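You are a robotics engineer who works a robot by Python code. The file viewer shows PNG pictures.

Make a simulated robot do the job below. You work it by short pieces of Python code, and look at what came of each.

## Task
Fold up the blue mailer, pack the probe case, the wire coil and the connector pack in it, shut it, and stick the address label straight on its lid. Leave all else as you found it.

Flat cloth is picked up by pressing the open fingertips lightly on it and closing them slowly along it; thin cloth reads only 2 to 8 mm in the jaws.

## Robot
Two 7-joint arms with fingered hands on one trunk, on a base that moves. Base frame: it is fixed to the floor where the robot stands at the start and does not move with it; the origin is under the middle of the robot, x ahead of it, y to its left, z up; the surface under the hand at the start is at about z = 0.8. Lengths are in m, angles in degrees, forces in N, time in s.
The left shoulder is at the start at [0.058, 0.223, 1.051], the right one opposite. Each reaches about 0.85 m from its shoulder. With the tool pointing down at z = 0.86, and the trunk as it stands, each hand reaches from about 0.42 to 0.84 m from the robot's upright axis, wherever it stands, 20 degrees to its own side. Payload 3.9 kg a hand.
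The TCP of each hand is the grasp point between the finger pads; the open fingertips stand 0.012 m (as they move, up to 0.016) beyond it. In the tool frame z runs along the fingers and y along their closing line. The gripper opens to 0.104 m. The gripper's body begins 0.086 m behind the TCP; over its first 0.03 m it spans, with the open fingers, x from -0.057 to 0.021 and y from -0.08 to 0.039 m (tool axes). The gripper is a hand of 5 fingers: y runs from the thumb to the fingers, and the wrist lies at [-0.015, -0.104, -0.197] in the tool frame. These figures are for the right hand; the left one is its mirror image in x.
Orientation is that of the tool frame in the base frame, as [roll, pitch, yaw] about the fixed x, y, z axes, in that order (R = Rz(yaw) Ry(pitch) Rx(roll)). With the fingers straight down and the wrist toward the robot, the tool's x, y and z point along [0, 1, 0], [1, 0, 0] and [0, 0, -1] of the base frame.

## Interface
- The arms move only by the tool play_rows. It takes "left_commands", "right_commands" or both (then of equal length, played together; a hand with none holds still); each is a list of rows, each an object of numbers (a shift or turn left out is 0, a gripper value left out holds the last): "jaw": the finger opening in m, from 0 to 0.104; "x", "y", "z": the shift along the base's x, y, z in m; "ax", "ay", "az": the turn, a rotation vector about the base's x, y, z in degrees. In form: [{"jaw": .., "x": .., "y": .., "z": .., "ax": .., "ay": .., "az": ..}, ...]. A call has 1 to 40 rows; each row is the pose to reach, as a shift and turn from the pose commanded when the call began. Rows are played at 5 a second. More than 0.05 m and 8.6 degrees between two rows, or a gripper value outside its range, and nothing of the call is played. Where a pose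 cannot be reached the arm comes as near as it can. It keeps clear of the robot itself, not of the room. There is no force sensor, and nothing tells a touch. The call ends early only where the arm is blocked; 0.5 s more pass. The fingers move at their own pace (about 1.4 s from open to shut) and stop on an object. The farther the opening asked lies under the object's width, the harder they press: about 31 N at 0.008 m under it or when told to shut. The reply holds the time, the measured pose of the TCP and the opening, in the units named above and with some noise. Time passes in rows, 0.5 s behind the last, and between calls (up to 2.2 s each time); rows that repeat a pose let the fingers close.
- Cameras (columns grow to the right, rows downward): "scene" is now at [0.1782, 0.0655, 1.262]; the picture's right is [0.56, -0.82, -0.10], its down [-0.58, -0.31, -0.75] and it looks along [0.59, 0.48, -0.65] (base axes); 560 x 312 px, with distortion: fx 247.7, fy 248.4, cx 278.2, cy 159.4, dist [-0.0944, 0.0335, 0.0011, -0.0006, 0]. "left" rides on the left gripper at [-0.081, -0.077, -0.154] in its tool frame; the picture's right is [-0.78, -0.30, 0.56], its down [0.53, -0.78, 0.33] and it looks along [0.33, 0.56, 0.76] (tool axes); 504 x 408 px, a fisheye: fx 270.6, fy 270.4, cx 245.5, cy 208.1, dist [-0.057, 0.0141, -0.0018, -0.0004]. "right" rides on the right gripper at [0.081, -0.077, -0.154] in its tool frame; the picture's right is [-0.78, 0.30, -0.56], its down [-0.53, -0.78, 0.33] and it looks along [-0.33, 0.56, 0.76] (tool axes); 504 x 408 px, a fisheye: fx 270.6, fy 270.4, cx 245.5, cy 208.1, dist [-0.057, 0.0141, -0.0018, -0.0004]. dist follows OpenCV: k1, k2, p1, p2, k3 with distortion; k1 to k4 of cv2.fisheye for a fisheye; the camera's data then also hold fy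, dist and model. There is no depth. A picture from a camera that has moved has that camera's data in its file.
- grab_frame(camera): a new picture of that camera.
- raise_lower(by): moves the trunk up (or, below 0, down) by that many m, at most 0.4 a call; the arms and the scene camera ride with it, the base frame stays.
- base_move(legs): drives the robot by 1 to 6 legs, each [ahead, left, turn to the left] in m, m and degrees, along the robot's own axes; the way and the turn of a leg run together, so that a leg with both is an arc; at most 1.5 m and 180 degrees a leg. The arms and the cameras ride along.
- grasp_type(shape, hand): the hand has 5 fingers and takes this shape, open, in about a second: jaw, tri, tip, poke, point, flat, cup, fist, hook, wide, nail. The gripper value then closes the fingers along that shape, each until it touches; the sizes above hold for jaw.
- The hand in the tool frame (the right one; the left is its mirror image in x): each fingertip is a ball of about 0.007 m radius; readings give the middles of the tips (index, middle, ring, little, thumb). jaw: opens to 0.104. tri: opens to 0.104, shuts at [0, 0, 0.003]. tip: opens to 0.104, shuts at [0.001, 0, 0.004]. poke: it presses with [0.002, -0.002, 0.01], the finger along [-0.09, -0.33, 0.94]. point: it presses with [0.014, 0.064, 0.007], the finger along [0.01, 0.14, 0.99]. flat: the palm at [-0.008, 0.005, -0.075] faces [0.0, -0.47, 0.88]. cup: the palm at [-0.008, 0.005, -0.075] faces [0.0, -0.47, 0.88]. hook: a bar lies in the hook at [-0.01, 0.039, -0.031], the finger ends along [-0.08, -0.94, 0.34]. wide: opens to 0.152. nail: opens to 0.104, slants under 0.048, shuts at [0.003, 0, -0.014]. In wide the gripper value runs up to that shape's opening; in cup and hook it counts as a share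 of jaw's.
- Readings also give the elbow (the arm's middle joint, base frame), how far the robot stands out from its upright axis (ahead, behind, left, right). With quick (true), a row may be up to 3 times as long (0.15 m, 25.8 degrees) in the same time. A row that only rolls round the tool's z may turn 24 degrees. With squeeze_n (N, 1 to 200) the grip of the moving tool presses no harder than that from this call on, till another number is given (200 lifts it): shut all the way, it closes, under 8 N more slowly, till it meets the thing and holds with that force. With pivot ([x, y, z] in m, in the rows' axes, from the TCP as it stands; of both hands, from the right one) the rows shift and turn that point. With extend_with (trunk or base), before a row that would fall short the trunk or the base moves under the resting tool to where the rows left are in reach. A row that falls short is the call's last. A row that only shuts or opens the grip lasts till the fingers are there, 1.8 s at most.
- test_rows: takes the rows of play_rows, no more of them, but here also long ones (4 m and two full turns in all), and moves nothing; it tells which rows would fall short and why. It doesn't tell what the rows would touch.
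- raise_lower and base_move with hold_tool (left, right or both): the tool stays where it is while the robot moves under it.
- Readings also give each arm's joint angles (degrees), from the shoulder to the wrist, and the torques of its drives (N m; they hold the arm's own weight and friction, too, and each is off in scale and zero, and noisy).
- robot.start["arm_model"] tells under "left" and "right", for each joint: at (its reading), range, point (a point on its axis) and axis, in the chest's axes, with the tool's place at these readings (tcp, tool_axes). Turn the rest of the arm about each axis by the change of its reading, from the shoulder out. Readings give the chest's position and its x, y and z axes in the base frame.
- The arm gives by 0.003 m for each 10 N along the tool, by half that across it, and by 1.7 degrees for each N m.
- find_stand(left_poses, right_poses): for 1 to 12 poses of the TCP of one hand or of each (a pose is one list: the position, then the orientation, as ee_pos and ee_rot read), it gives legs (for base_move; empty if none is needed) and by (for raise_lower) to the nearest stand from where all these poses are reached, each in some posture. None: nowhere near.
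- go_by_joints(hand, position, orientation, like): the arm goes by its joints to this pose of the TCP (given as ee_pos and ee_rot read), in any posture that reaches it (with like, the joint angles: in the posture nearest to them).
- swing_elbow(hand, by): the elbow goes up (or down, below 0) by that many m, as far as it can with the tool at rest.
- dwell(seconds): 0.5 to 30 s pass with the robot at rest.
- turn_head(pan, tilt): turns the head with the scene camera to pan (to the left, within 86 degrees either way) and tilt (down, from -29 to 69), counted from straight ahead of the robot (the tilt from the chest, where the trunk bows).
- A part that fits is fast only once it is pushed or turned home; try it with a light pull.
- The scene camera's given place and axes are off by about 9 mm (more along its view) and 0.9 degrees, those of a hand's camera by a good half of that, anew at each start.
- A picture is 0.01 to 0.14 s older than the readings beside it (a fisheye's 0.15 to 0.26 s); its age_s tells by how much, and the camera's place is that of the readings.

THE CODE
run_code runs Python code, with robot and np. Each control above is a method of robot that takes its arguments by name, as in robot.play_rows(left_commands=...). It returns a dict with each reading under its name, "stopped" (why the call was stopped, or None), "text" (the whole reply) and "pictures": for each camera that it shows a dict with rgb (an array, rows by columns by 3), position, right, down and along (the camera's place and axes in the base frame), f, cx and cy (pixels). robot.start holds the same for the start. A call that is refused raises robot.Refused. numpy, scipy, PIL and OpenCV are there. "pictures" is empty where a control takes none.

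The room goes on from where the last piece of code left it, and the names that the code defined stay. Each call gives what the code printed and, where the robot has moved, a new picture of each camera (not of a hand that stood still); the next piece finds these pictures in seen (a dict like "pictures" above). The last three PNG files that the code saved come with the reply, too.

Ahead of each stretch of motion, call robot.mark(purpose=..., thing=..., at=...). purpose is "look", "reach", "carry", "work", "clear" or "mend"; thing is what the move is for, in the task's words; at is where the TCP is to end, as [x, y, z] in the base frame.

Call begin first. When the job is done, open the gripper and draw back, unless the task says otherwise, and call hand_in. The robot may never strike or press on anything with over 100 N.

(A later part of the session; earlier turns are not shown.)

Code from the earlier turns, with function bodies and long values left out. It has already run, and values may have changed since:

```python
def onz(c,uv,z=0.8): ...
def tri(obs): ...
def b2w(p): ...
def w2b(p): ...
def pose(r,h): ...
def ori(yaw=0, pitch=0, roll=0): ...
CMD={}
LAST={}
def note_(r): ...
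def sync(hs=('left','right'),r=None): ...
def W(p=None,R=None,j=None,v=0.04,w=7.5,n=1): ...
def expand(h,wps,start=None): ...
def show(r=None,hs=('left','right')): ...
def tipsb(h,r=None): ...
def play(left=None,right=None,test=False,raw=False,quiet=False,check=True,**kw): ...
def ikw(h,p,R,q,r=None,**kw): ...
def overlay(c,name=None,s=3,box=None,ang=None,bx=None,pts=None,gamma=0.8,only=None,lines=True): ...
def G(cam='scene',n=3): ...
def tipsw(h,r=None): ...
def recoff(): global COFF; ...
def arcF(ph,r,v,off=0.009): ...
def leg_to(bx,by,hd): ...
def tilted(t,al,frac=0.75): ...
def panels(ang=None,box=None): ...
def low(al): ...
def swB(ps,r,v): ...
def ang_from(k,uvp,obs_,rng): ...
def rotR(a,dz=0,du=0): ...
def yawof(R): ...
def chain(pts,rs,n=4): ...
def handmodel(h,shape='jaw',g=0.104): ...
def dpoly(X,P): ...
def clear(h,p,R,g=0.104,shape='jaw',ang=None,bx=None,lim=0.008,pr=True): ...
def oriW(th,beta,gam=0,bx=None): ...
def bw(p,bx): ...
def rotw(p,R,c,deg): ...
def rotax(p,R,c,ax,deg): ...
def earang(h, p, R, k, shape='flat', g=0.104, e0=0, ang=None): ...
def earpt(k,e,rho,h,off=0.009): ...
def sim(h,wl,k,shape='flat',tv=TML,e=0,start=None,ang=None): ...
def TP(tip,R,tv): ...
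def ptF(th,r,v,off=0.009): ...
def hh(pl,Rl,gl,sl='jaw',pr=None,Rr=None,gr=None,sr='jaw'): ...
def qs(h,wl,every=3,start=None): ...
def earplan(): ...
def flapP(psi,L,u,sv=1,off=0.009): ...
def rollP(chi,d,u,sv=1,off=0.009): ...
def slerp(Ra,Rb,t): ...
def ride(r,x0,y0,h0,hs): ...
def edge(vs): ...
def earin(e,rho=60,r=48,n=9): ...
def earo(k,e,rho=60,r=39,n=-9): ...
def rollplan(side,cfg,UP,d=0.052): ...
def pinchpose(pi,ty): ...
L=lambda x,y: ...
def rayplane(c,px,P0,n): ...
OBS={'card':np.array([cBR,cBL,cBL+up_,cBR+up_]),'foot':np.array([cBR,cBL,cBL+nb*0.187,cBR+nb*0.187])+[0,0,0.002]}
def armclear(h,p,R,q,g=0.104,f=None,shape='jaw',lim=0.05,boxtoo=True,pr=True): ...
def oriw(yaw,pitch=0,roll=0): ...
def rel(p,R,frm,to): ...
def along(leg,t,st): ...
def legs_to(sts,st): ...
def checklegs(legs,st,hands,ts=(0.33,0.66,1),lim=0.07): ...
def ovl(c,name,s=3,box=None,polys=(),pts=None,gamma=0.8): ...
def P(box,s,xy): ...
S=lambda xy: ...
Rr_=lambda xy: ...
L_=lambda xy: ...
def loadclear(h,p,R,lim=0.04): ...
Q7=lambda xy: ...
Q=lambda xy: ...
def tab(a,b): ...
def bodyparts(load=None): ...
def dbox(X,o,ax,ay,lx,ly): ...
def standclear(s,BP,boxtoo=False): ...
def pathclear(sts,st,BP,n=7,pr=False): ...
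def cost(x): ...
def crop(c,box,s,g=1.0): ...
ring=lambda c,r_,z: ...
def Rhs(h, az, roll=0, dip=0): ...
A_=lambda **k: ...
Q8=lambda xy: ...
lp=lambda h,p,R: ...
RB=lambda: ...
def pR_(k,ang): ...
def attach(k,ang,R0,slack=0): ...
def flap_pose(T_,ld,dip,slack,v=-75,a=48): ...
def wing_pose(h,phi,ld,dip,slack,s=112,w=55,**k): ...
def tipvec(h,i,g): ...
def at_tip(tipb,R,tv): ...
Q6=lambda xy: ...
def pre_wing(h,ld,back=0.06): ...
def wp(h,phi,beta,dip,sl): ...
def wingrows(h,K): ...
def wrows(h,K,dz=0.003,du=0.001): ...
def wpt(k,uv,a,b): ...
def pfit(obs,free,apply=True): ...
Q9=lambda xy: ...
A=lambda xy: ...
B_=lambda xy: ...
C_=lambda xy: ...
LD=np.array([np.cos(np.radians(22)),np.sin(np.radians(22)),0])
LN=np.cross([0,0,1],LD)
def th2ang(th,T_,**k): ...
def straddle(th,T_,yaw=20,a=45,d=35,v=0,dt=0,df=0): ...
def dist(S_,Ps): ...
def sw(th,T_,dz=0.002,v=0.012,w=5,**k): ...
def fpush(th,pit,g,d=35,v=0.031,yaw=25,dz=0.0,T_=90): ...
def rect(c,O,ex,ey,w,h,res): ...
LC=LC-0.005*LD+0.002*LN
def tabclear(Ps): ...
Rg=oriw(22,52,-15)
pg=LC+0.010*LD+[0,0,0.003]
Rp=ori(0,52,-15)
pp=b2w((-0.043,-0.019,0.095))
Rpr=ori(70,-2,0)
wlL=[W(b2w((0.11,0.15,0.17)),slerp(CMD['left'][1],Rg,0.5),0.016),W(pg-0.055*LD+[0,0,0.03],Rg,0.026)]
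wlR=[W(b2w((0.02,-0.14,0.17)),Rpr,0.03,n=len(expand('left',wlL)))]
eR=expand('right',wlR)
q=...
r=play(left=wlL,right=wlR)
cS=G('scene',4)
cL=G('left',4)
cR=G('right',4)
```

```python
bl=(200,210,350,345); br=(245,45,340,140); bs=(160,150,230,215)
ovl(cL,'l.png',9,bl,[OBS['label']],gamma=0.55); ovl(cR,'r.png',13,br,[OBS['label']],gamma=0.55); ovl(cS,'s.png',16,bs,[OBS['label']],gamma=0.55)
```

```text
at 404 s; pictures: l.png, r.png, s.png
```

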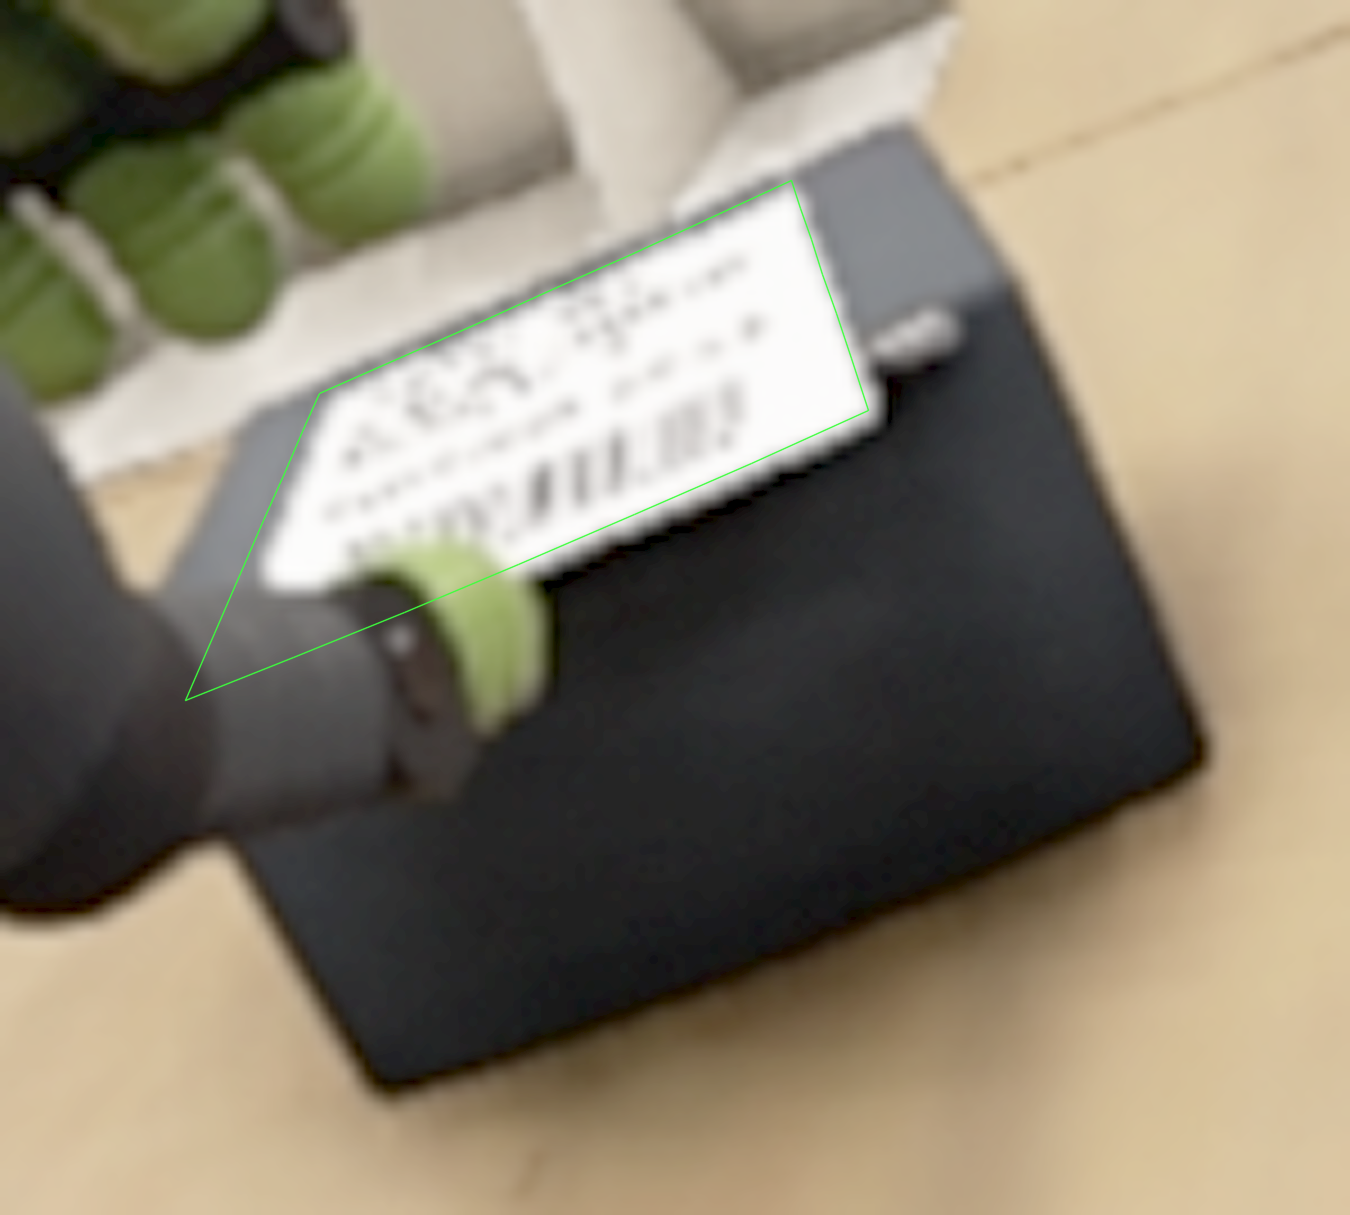

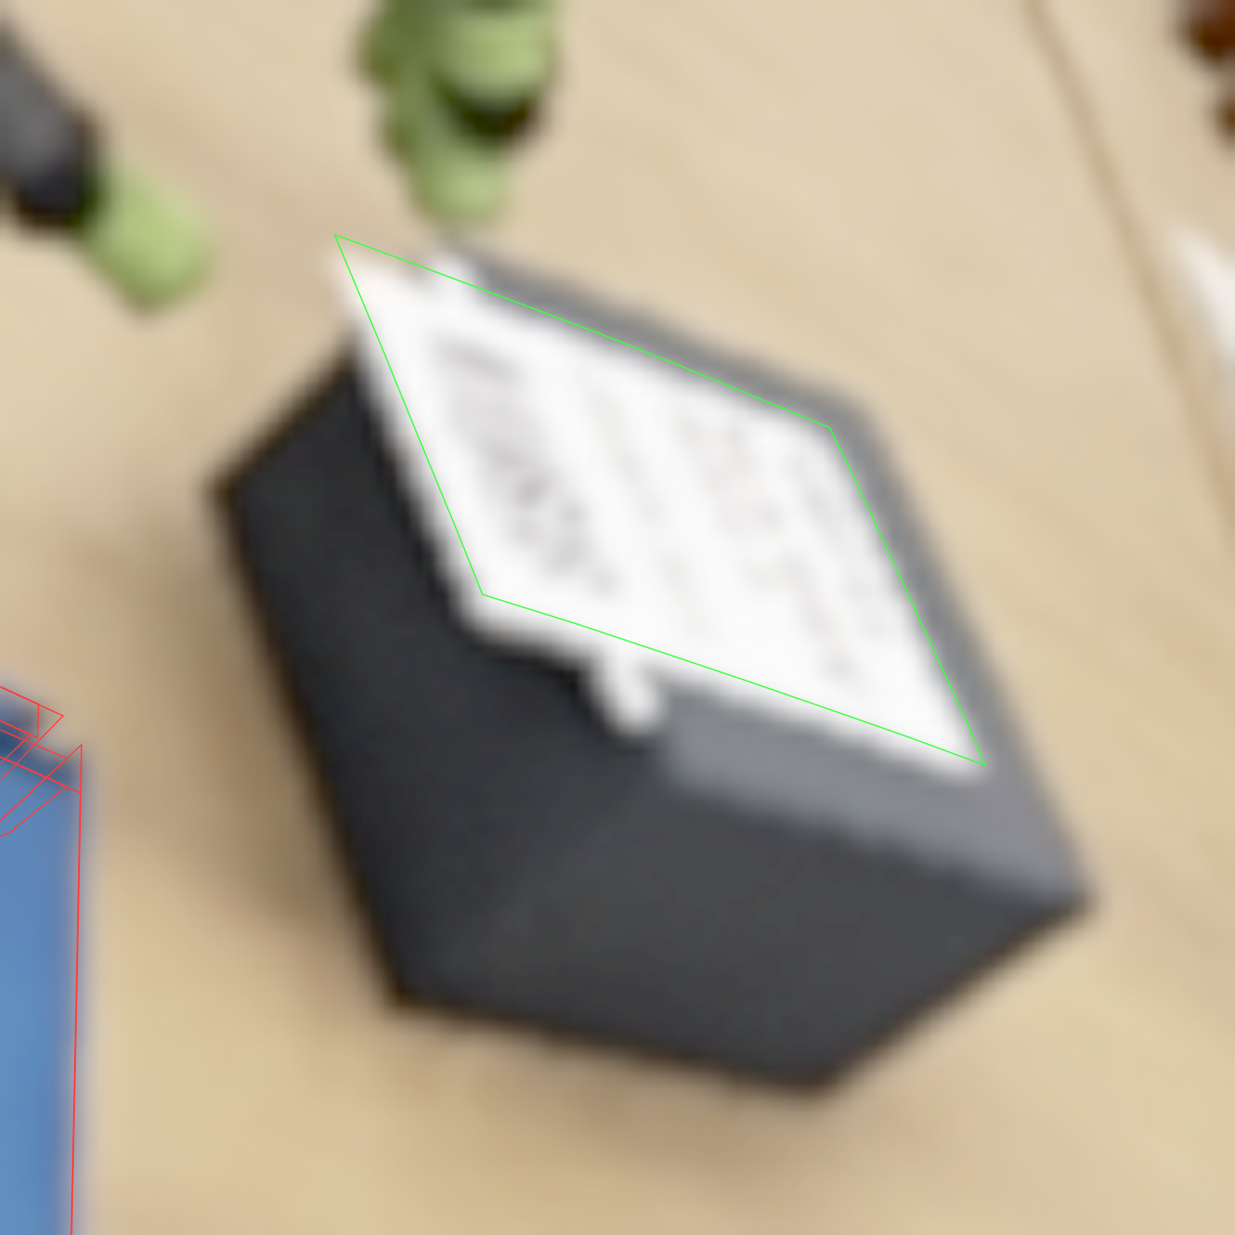

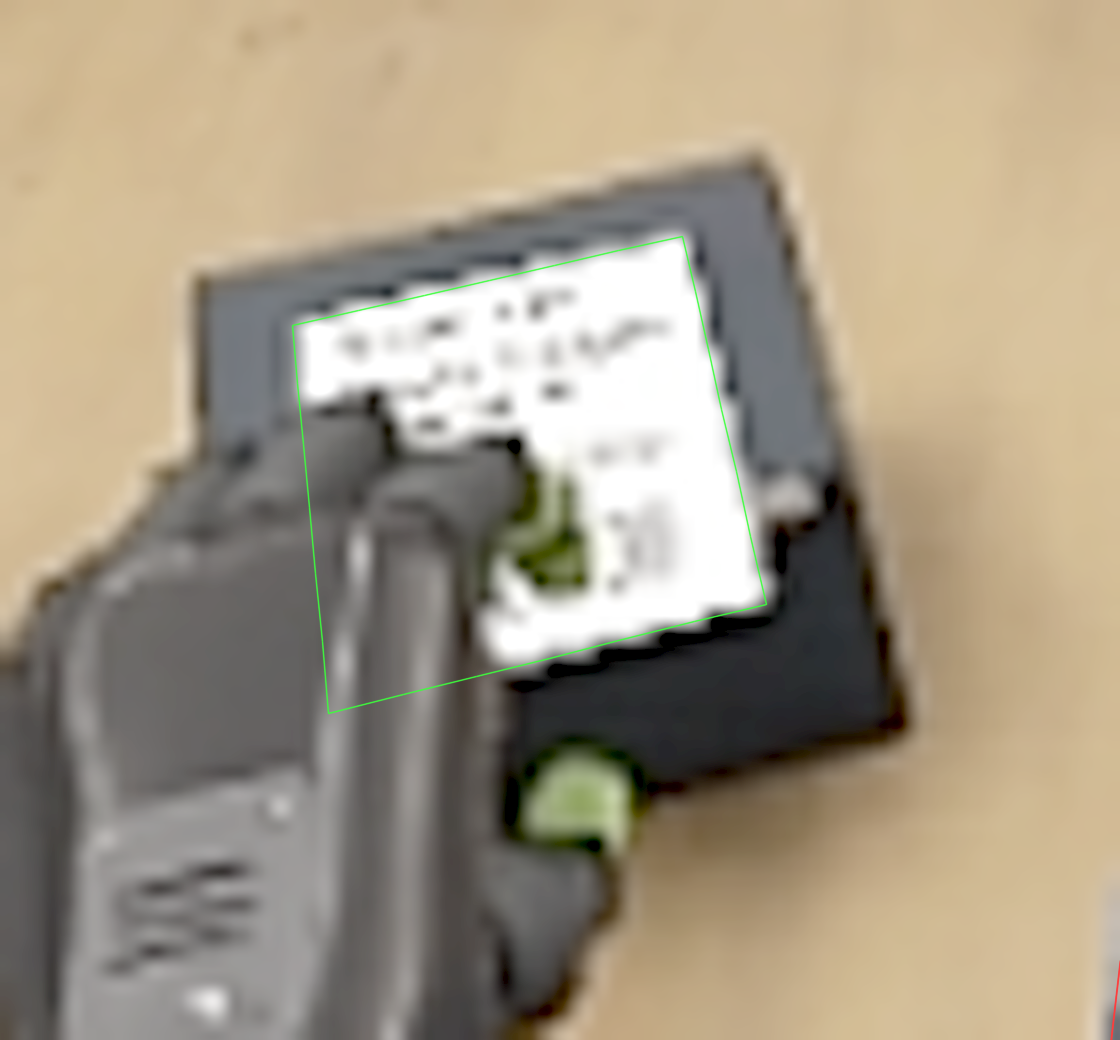

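```python
def lab(X): d=np.array(X)-LC; return (np.array([d@LD,d@LN,X[2]-0.8])*1000).round(1)
pp_={'nearR':[(cL,P(bl,9,(887,420))),(cR,P(br,13,(470,622))),(cS,P(bs,16,(776,606)))],
'farR':[(cL,P(bl,9,(797,182))),(cR,P(br,13,(990,780))),(cS,P(bs,16,(692,232)))],
'farL':[(cL,P(bl,9,(333,398))),(cR,P(br,13,(815,432))),(cS,P(bs,16,(293,322)))],
'barR':[(cL,P(bl,9,(955,325))),(cR,P(br,13,(638,722))),(cS,P(bs,16,(815,495)))],
'botR':[(cL,P(bl,9,(1212,760))),(cR,P(br,13,(392,1003))),(cS,P(bs,16,(908,730)))],
'botL':[(cL,P(bl,9,(385,1103))),(cR,P(br,13,(207,488)))],
'topR':[(cL,P(bl,9,(1015,282))),(cR,P(br,13,(672,778))),(cS,P(bs,16,(846,466)))]}
for k,o in pp_.items():
    X,e=tri(o); print(k,X.round(4),lab(X),np.round(e,4))
print('nearL',lab(np.ravel(onz(cR,P(br,13,(322,250)),0.876))))
print('tips',[lab(t) for t in tipsw('left')])
```

```text
nearR [0.5562 0.2743 0.8741] [  1.2 -40.   74.1] [0.0009 0.0016 0.0008]
farR [0.6646 0.3184 0.8759] [118.1 -39.8  75.9] [0.0007 0.0005 0.0006]
farL [0.6329 0.3894 0.876 ] [115.4  37.9  76. ] [0.0011 0.0019 0.0019]
barR [0.5882 0.2757 0.8724] [ 31.4 -50.7  72.4] [0.0006 0.0004 0.001 ]
botR [0.5952 0.2701 0.8043] [ 35.8 -58.6   4.3] [0.0002 0.0006 0.0007]
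botL [0.5524 0.3755 0.8028] [35.6 55.2  2.8] [0.0002 0.0002]
topR [0.5967 0.2708 0.8715] [ 37.4 -58.5  71.5] [0.0003 0.0015 0.0014]
nearL [-3.2 34.6 76. ]
tips [array([-33.1,  -7.4, 125.8]), array([-29. ,   9.3, 122. ]), array([-27.6,  26.6, 123.3]), array([-33.6,  43.7, 129.7]), array([-57.1,  -0.3,  93. ])]
at 404 s; pictures: none, as the robot has not moved
```

```python
def lw(s,n,h): return np.array([LC[0],LC[1],0.8])+LD*s/1000+LN*n/1000+[0,0,h/1000]
wl=[W(lw(-12,-2,80),v=0.018),W(lw(10,-2,79),v=0.011),W(lw(18.5,-2,79),v=0.009)]
q=np.array(LAST['left_joint angles'])
for p,R,j in expand('left',wl):
    print(lab(p),[lab(p+R@tipvec('left',i,j)).tolist() for i in (0,1,4)],clear('left',p,R,j,lim=0.03,pr=False))
robot.mark(purpose='reach',thing='address label',at=[float(x) for x in wl[-1]['p']])
r=play(left=wl)
print('tips',[lab(t) for t in tipsw('left')],LAST['left_elbow'])
cS=G('scene',4); cL=G('left',4); cR=G('right',4)
ovl(cL,'l.png',6,(150,160,380,350),[OBS['label']],gamma=0.55); ovl(cR,'r.png',10,(220,20,345,140),[],gamma=0.55)
```

```text
[-34.   -0.7 100. ] [[-20.6, -7.2, 114.9], [-16.4, 8.9, 111.6], [-45.4, -1.2, 82.3]] []
[-23.   -1.3  90. ] [[-9.6, -7.9, 104.9], [-5.4, 8.3, 101.6], [-34.4, -1.9, 72.3]] []
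[-12.  -2.  80.] [[1.4, -8.6, 94.9], [5.6, 7.6, 91.6], [-23.4, -2.5, 62.3]] [('cam', 'eFL', 29), ('cam', 'oL', 27), ('cam', 'sL', 27), ('cam', 'iL', 28)]
[-4.7 -2.  79.7] [[8.7, -8.6, 94.6], [12.9, 7.6, 91.3], [-16.1, -2.5, 61.9]] [('cam', 'eFL', 30), ('cam', 'oL', 27), ('cam', 'sL', 27), ('cam', 'iL', 29)]
[ 2.7 -2.  79.3] [[16.0, -8.6, 94.3], [20.3, 7.6, 91.0], [-8.7, -2.5, 61.6]] [('cam', 'oL', 27), ('cam', 'sL', 27), ('cam', 'iL', 29)]
[10. -2. 79.] [[23.4, -8.6, 93.9], [27.6, 7.6, 90.6], [-1.4, -2.5, 61.3]] [('cam', 'oL', 28), ('cam', 'sL', 28), ('cam', 'iL', 30)]
[18.5 -2.  79. ] [[31.9, -8.6, 93.9], [36.1, 7.6, 90.6], [7.1, -2.5, 61.3]] [('cam', 'oL', 28), ('cam', 'sL', 28)]
rows 7 t 405.8
left box [160.9 242.9  80.5] err mm [ 0.  -0.5  1.5] deg [-0.1 -0.4 -0.1] w 0.0243 q [23.4, 17.2, -15.6, 93.7, -39.8, -29.6, 66.9] tq [11.77, 2.96, 2.61, 6.66, -0.53, 0.68, -0.05]
tips [array([32.2, -9.5, 95.5]), array([36.3,  7.2, 91.7]), array([37.6, 24.4, 93. ]), array([31.6, 41.5, 99.4]), array([ 8.4, -2.5, 62.6])] [0.0183, 0.3701, 0.8468]
at 406 s; pictures: scene, left, l.png, r.png
```

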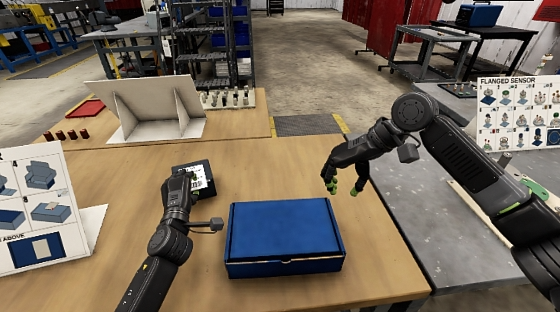

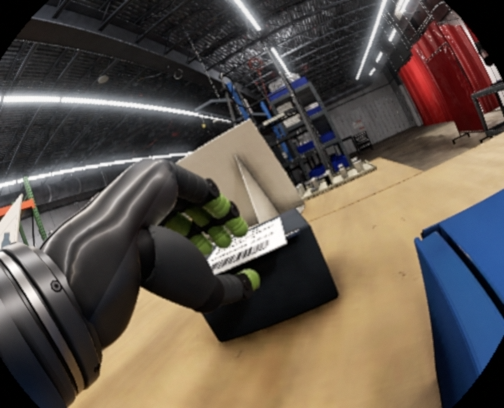

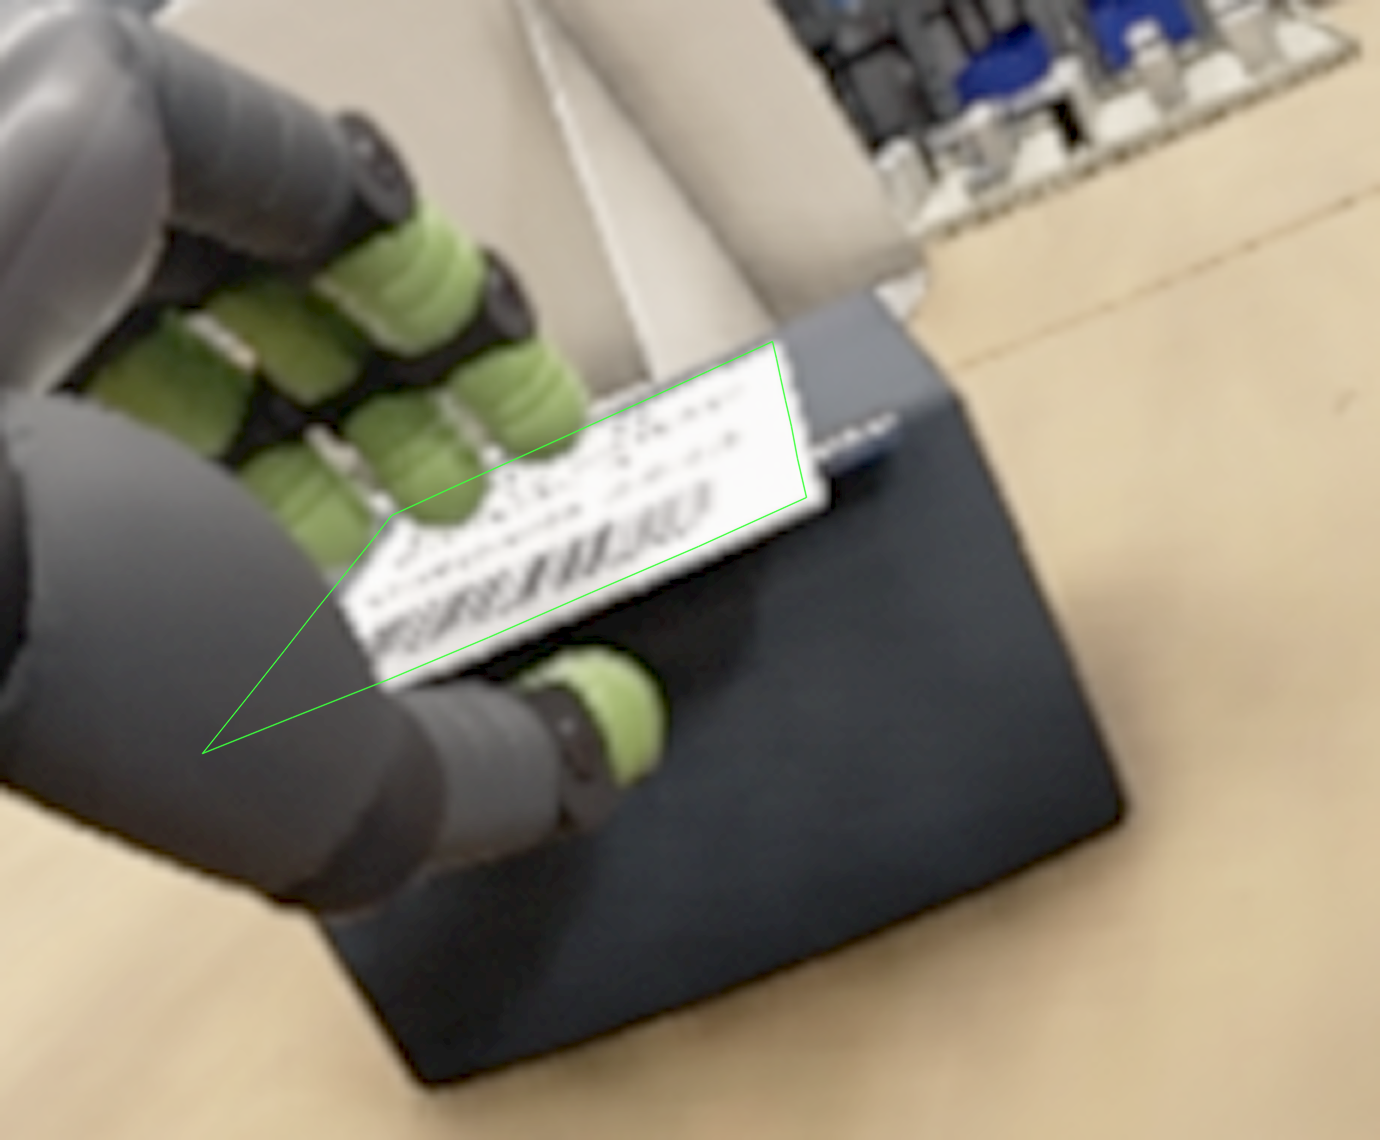

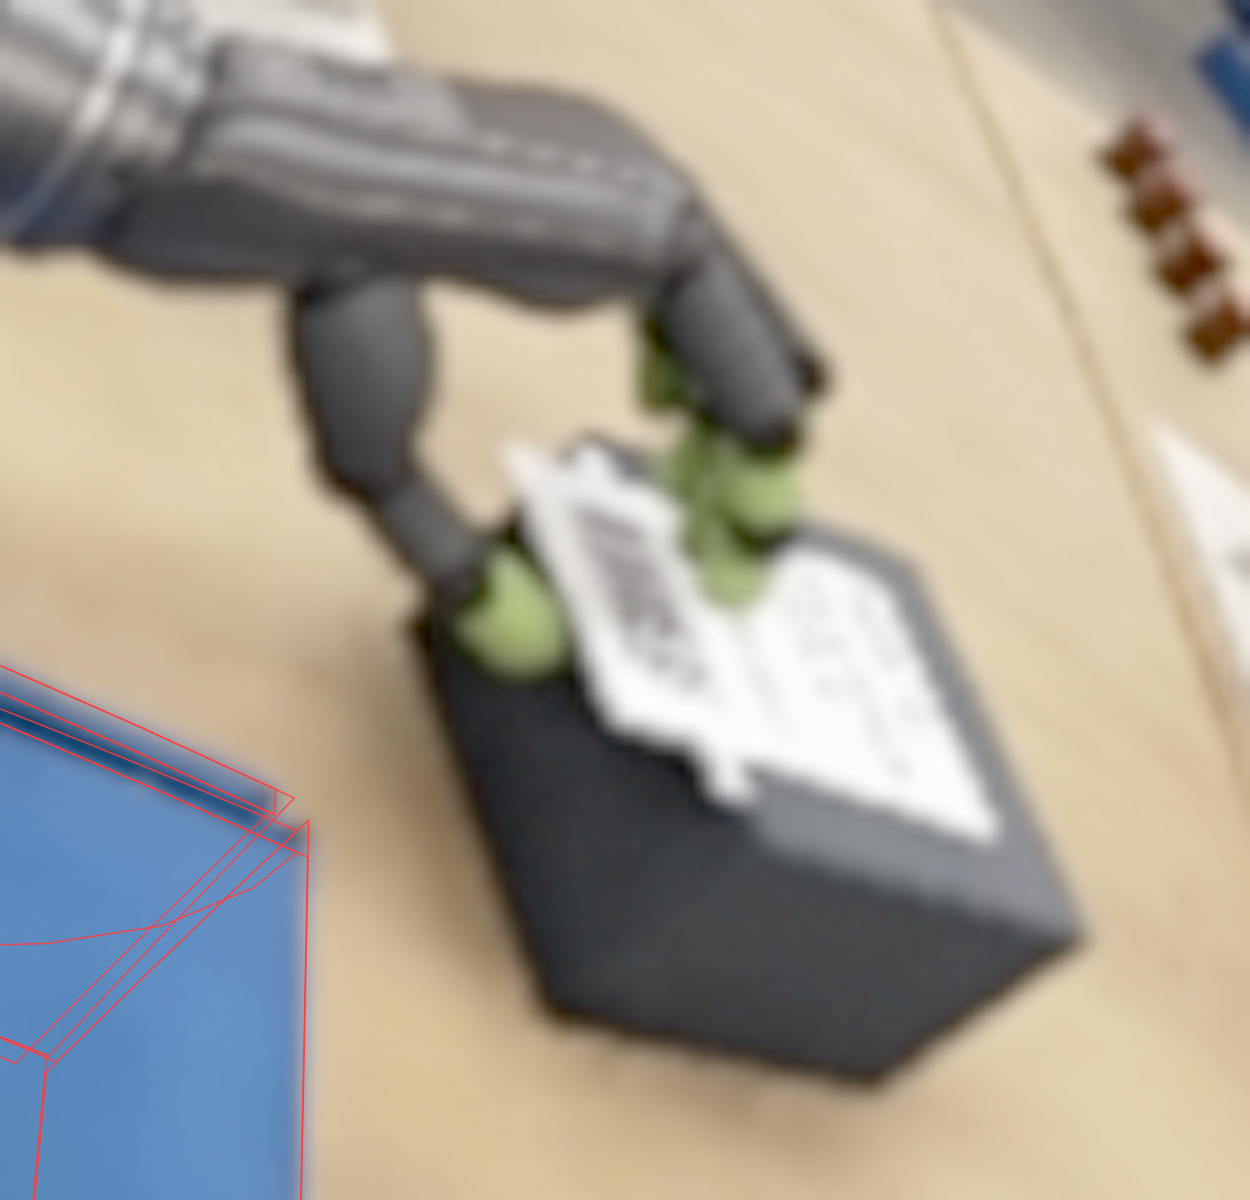

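```python
wl=[W(lw(14,-2,83.5),j=0.0,n=4),W(n=1)]
r=play(left=wl,squeeze_n=12)
print('tips',[lab(t) for t in tipsw('left')],LAST['left_fingertips'])
cS=G('scene',4); cL=G('left',4); cR=G('right',4)
ovl(cL,'l.png',6,(150,160,380,350),[OBS['label']],gamma=0.55); ovl(cR,'r.png',10,(220,20,345,140),[OBS['label']],gamma=0.55); ovl(cS,'s.png',16,bs,[OBS['label']],gamma=0.55)
```

```text
rows 5 t 407.2
left box [155.8 240.9  83.6] err mm [-0.7 -1.1  0.1] deg [ 0.  -0.5  0. ] w 0.0067 q [22.9, 17.6, -15.9, 95.3, -39.0, -30.7, 66.1] tq [11.83, 3.12, 2.95, 6.76, -0.45, 0.65, -0.07]
tips [array([16.8, -9.9, 85.7]), array([21.4,  7.2, 84. ]), array([21.1, 23.8, 82.6]), array([16. , 40.6, 88.2]), array([ 5.3, -3.3, 69.7])] [[-0.0064, 0.004, 0.0035], [0.0114, 0.0055, 0.0036], [0.0276, 0.0042, -0.0001], [0.0418, 0.0056, -0.0117], [0.0002, -0.0157, 0.0024]]
at 407 s; pictures: scene, left, l.png, r.png, s.png
```

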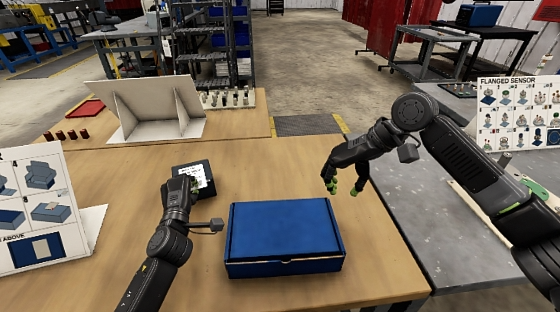

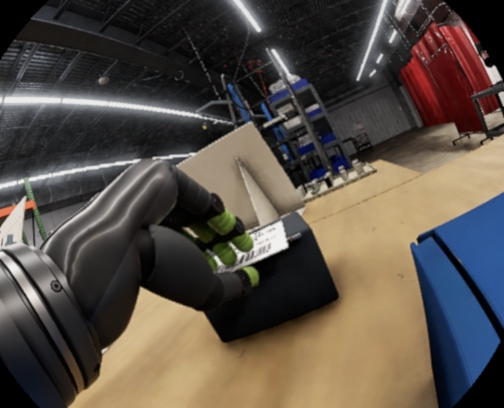

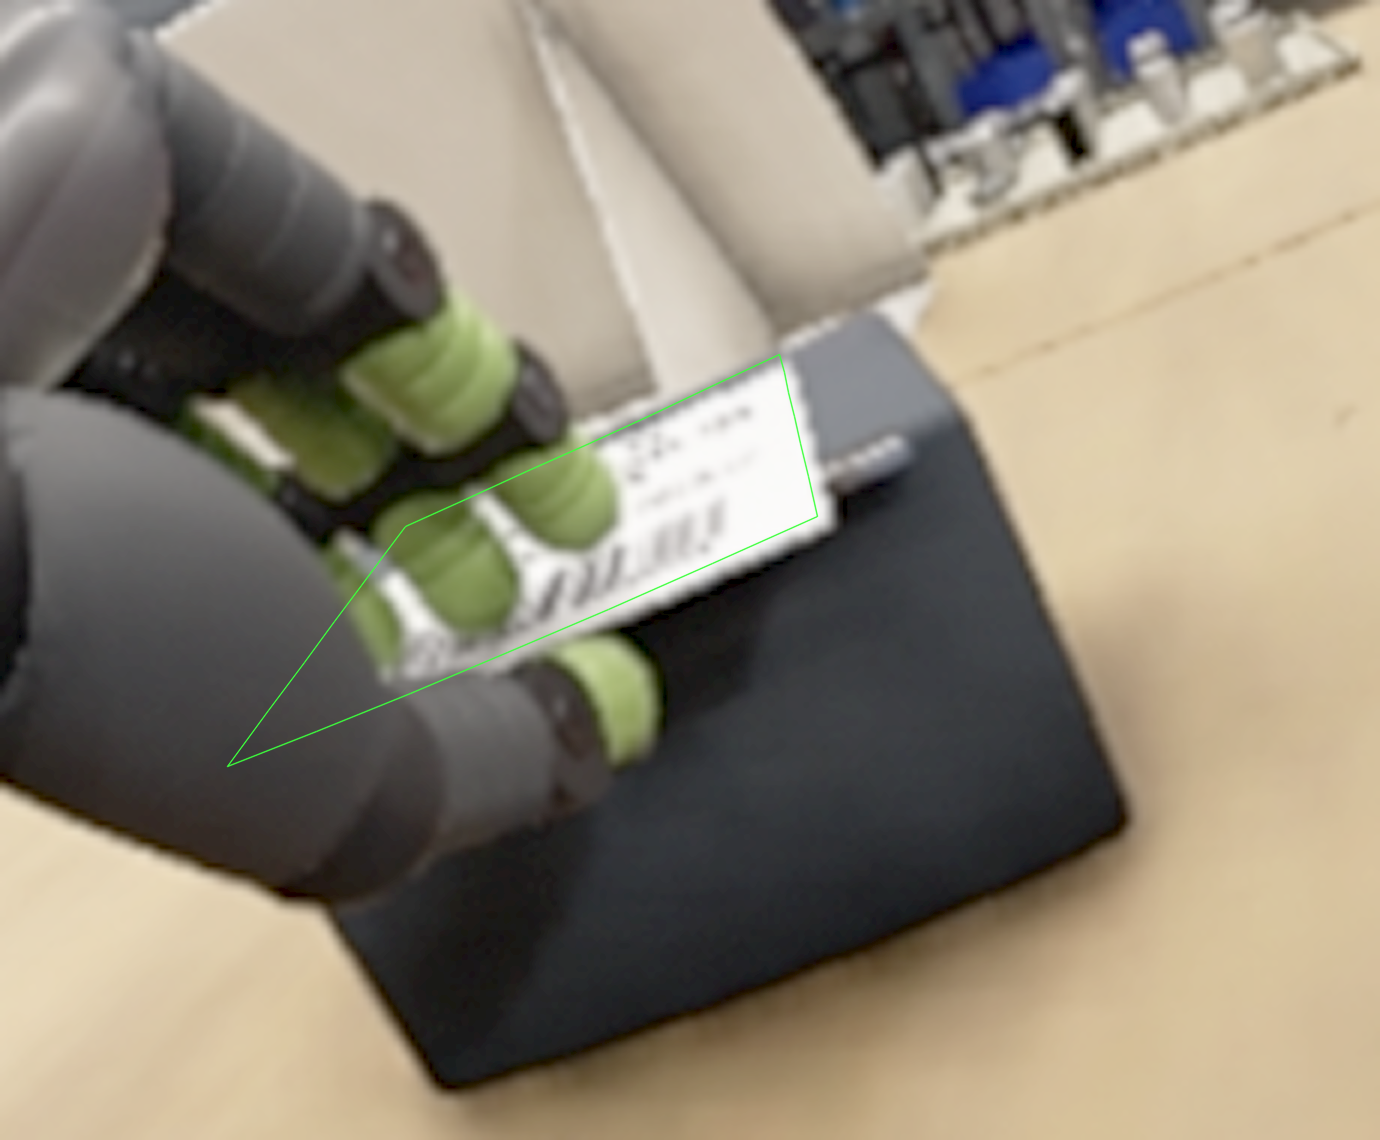

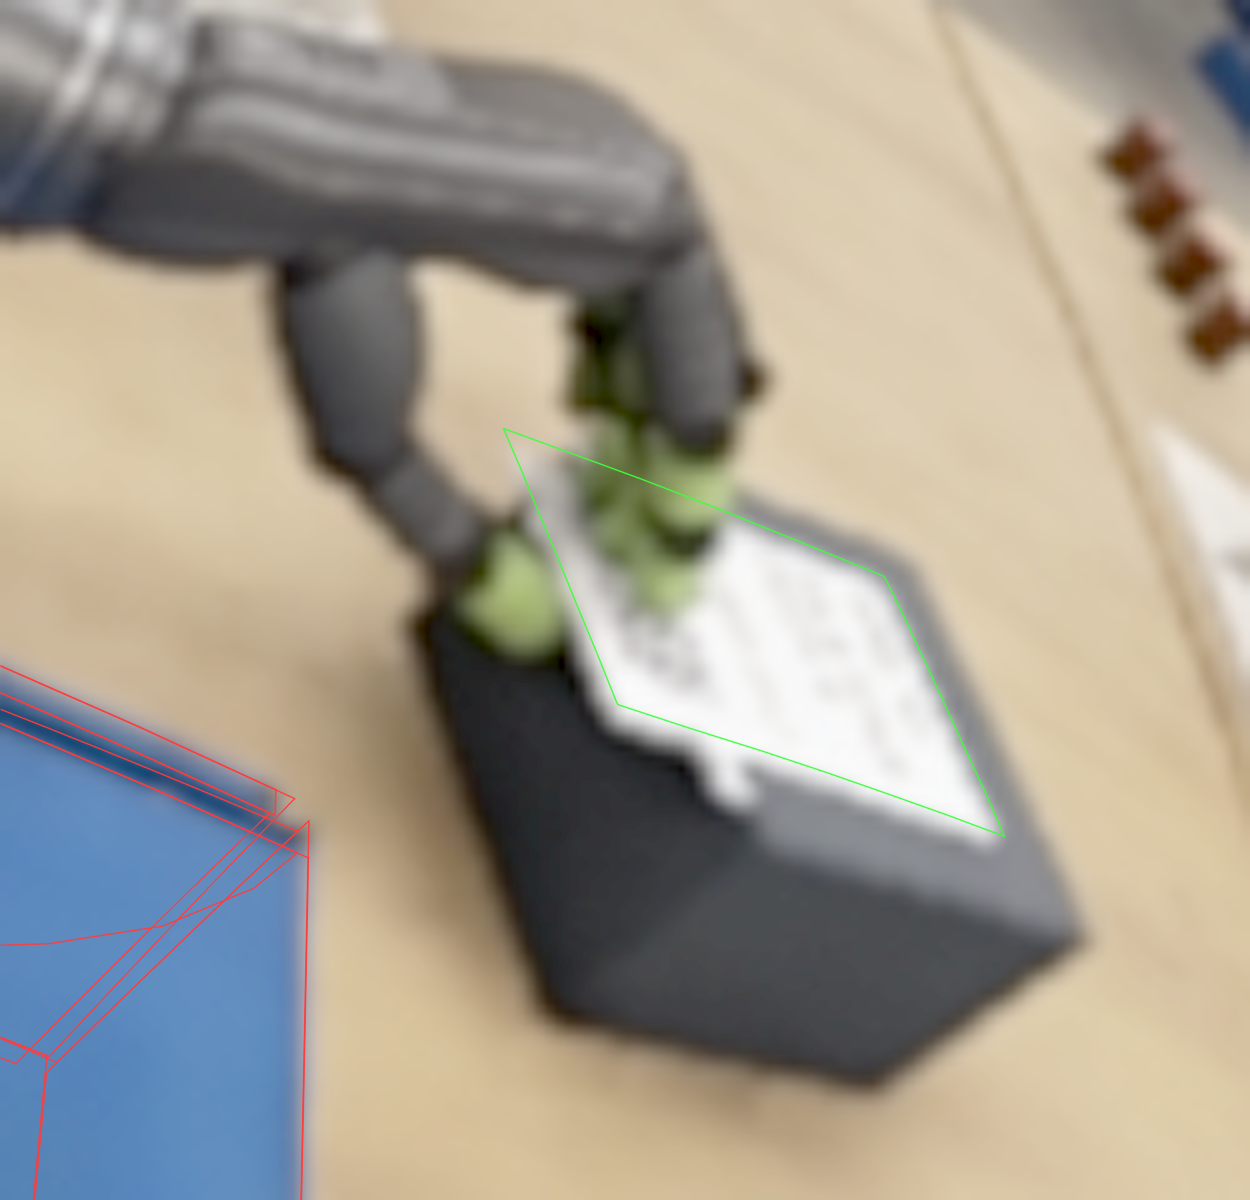

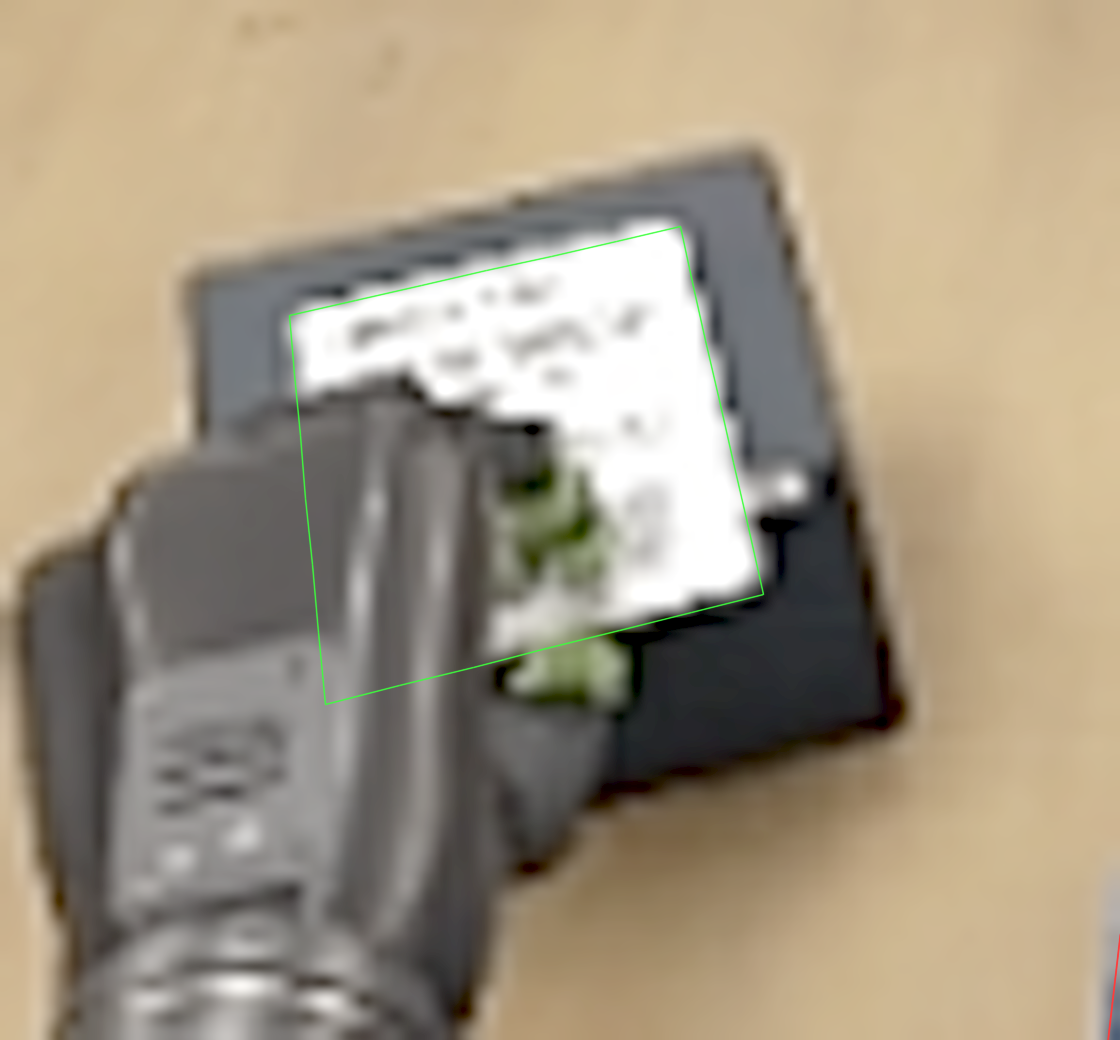

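```python
r=robot.grab_frame(camera='left'); print(r['text'][:1500])
cL=G('left',6); overlay(cL,'l.png',12,(200,215,310,300),gamma=0.8,lines=False,pts=tipsw('left'))
cR=G('right',6); overlay(cR,'r.png',18,(255,50,325,110),gamma=0.9,lines=False,pts=tipsw('left'))
```

```text
taken
at 407 s; pictures: l.png, r.png
```

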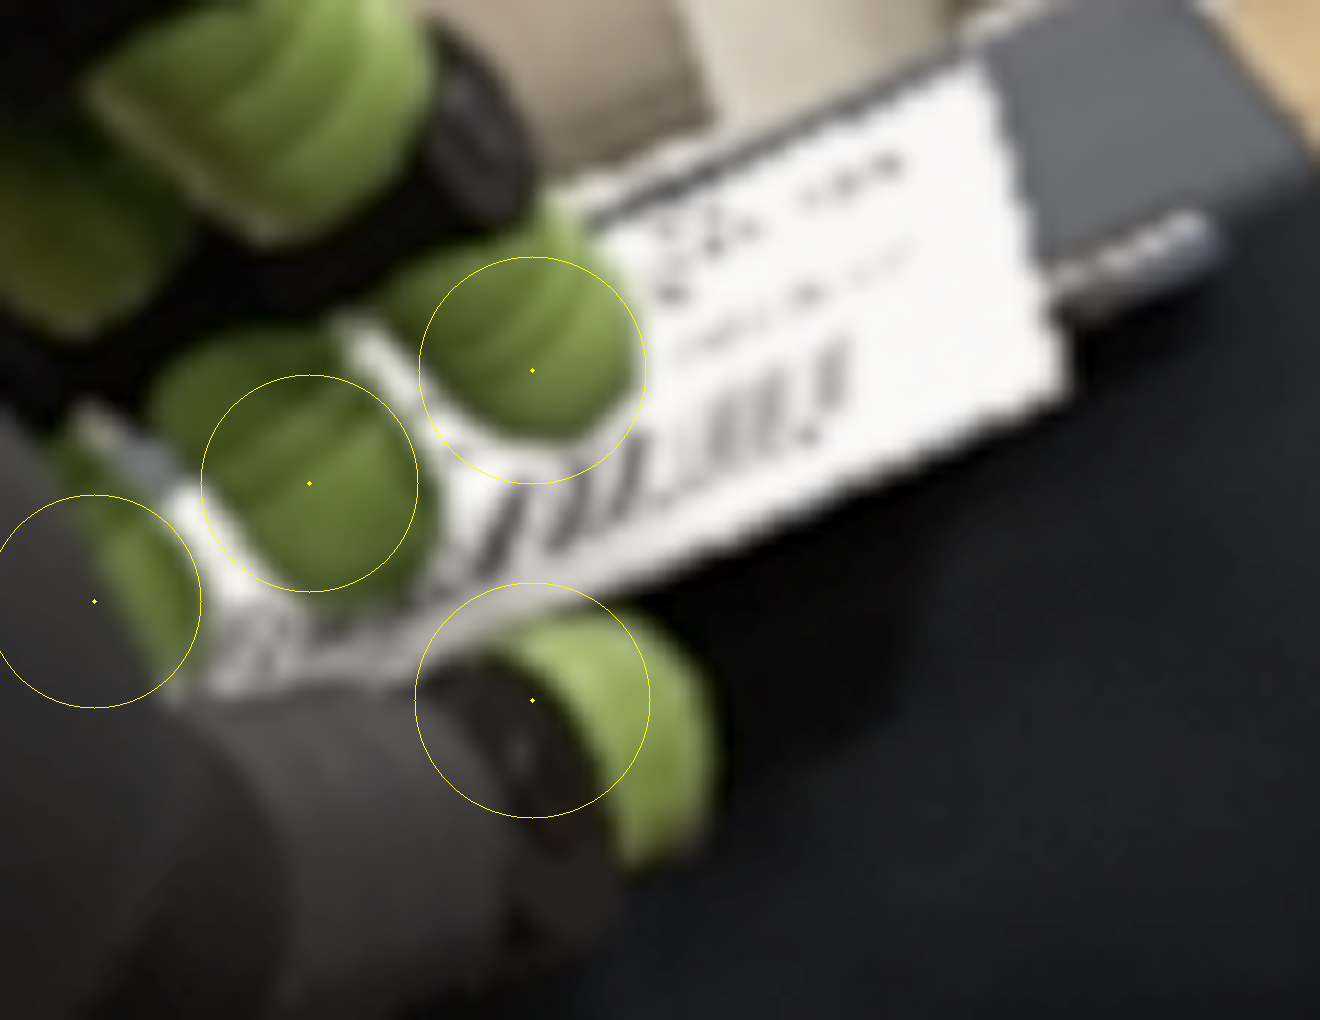

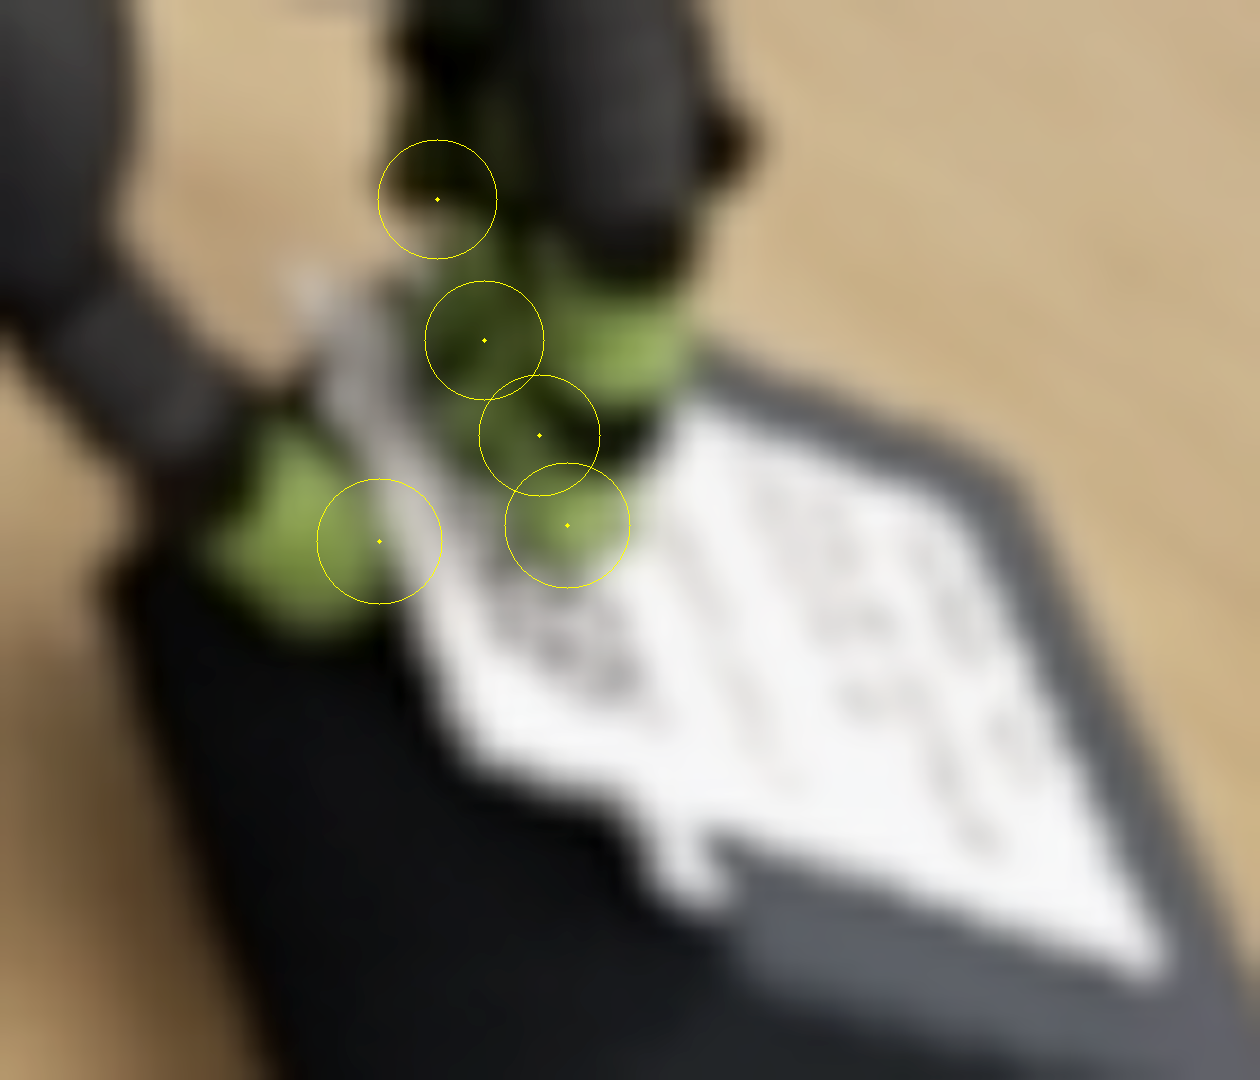

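```python
r=play(left=[W(lw(16,-2,80),n=2),W(n=1)])
print('tips',[lab(t) for t in tipsw('left')],LAST['left_fingertips'])
cL=G('left',6); overlay(cL,'l.png',12,(200,215,310,300),gamma=0.8,lines=False,pts=tipsw('left'))
cR=G('right',6); overlay(cR,'r.png',18,(255,50,325,110),gamma=0.9,lines=False,pts=tipsw('left'))
```

```text
rows 3 t 408.4
left box [156.2 242.   82.6] err mm [-2.2 -0.5  2.6] deg [ 1.  -0.9  0.1] w 0.0019 q [23.3, 17.8, -16.4, 94.1, -40.9, -30.2, 67.6] tq [7.92, 3.14, 3.06, 2.05, 0.05, -0.86, -0.1]
tips [array([13.7, -8.2, 81. ]), array([20.9,  7. , 82. ]), array([22.5, 24.8, 81.3]), array([14.3, 42.1, 84.9]), array([ 7.7, -3.2, 69.1])] [[-0.0059, -0.0012, 0.0025], [0.0101, 0.0038, 0.0037], [0.0278, 0.004, 0.0009], [0.0423, 0.0019, -0.0119], [-0.0006, -0.0144, 0.0036]]
at 408 s; pictures: scene, left, l.png, r.png
```

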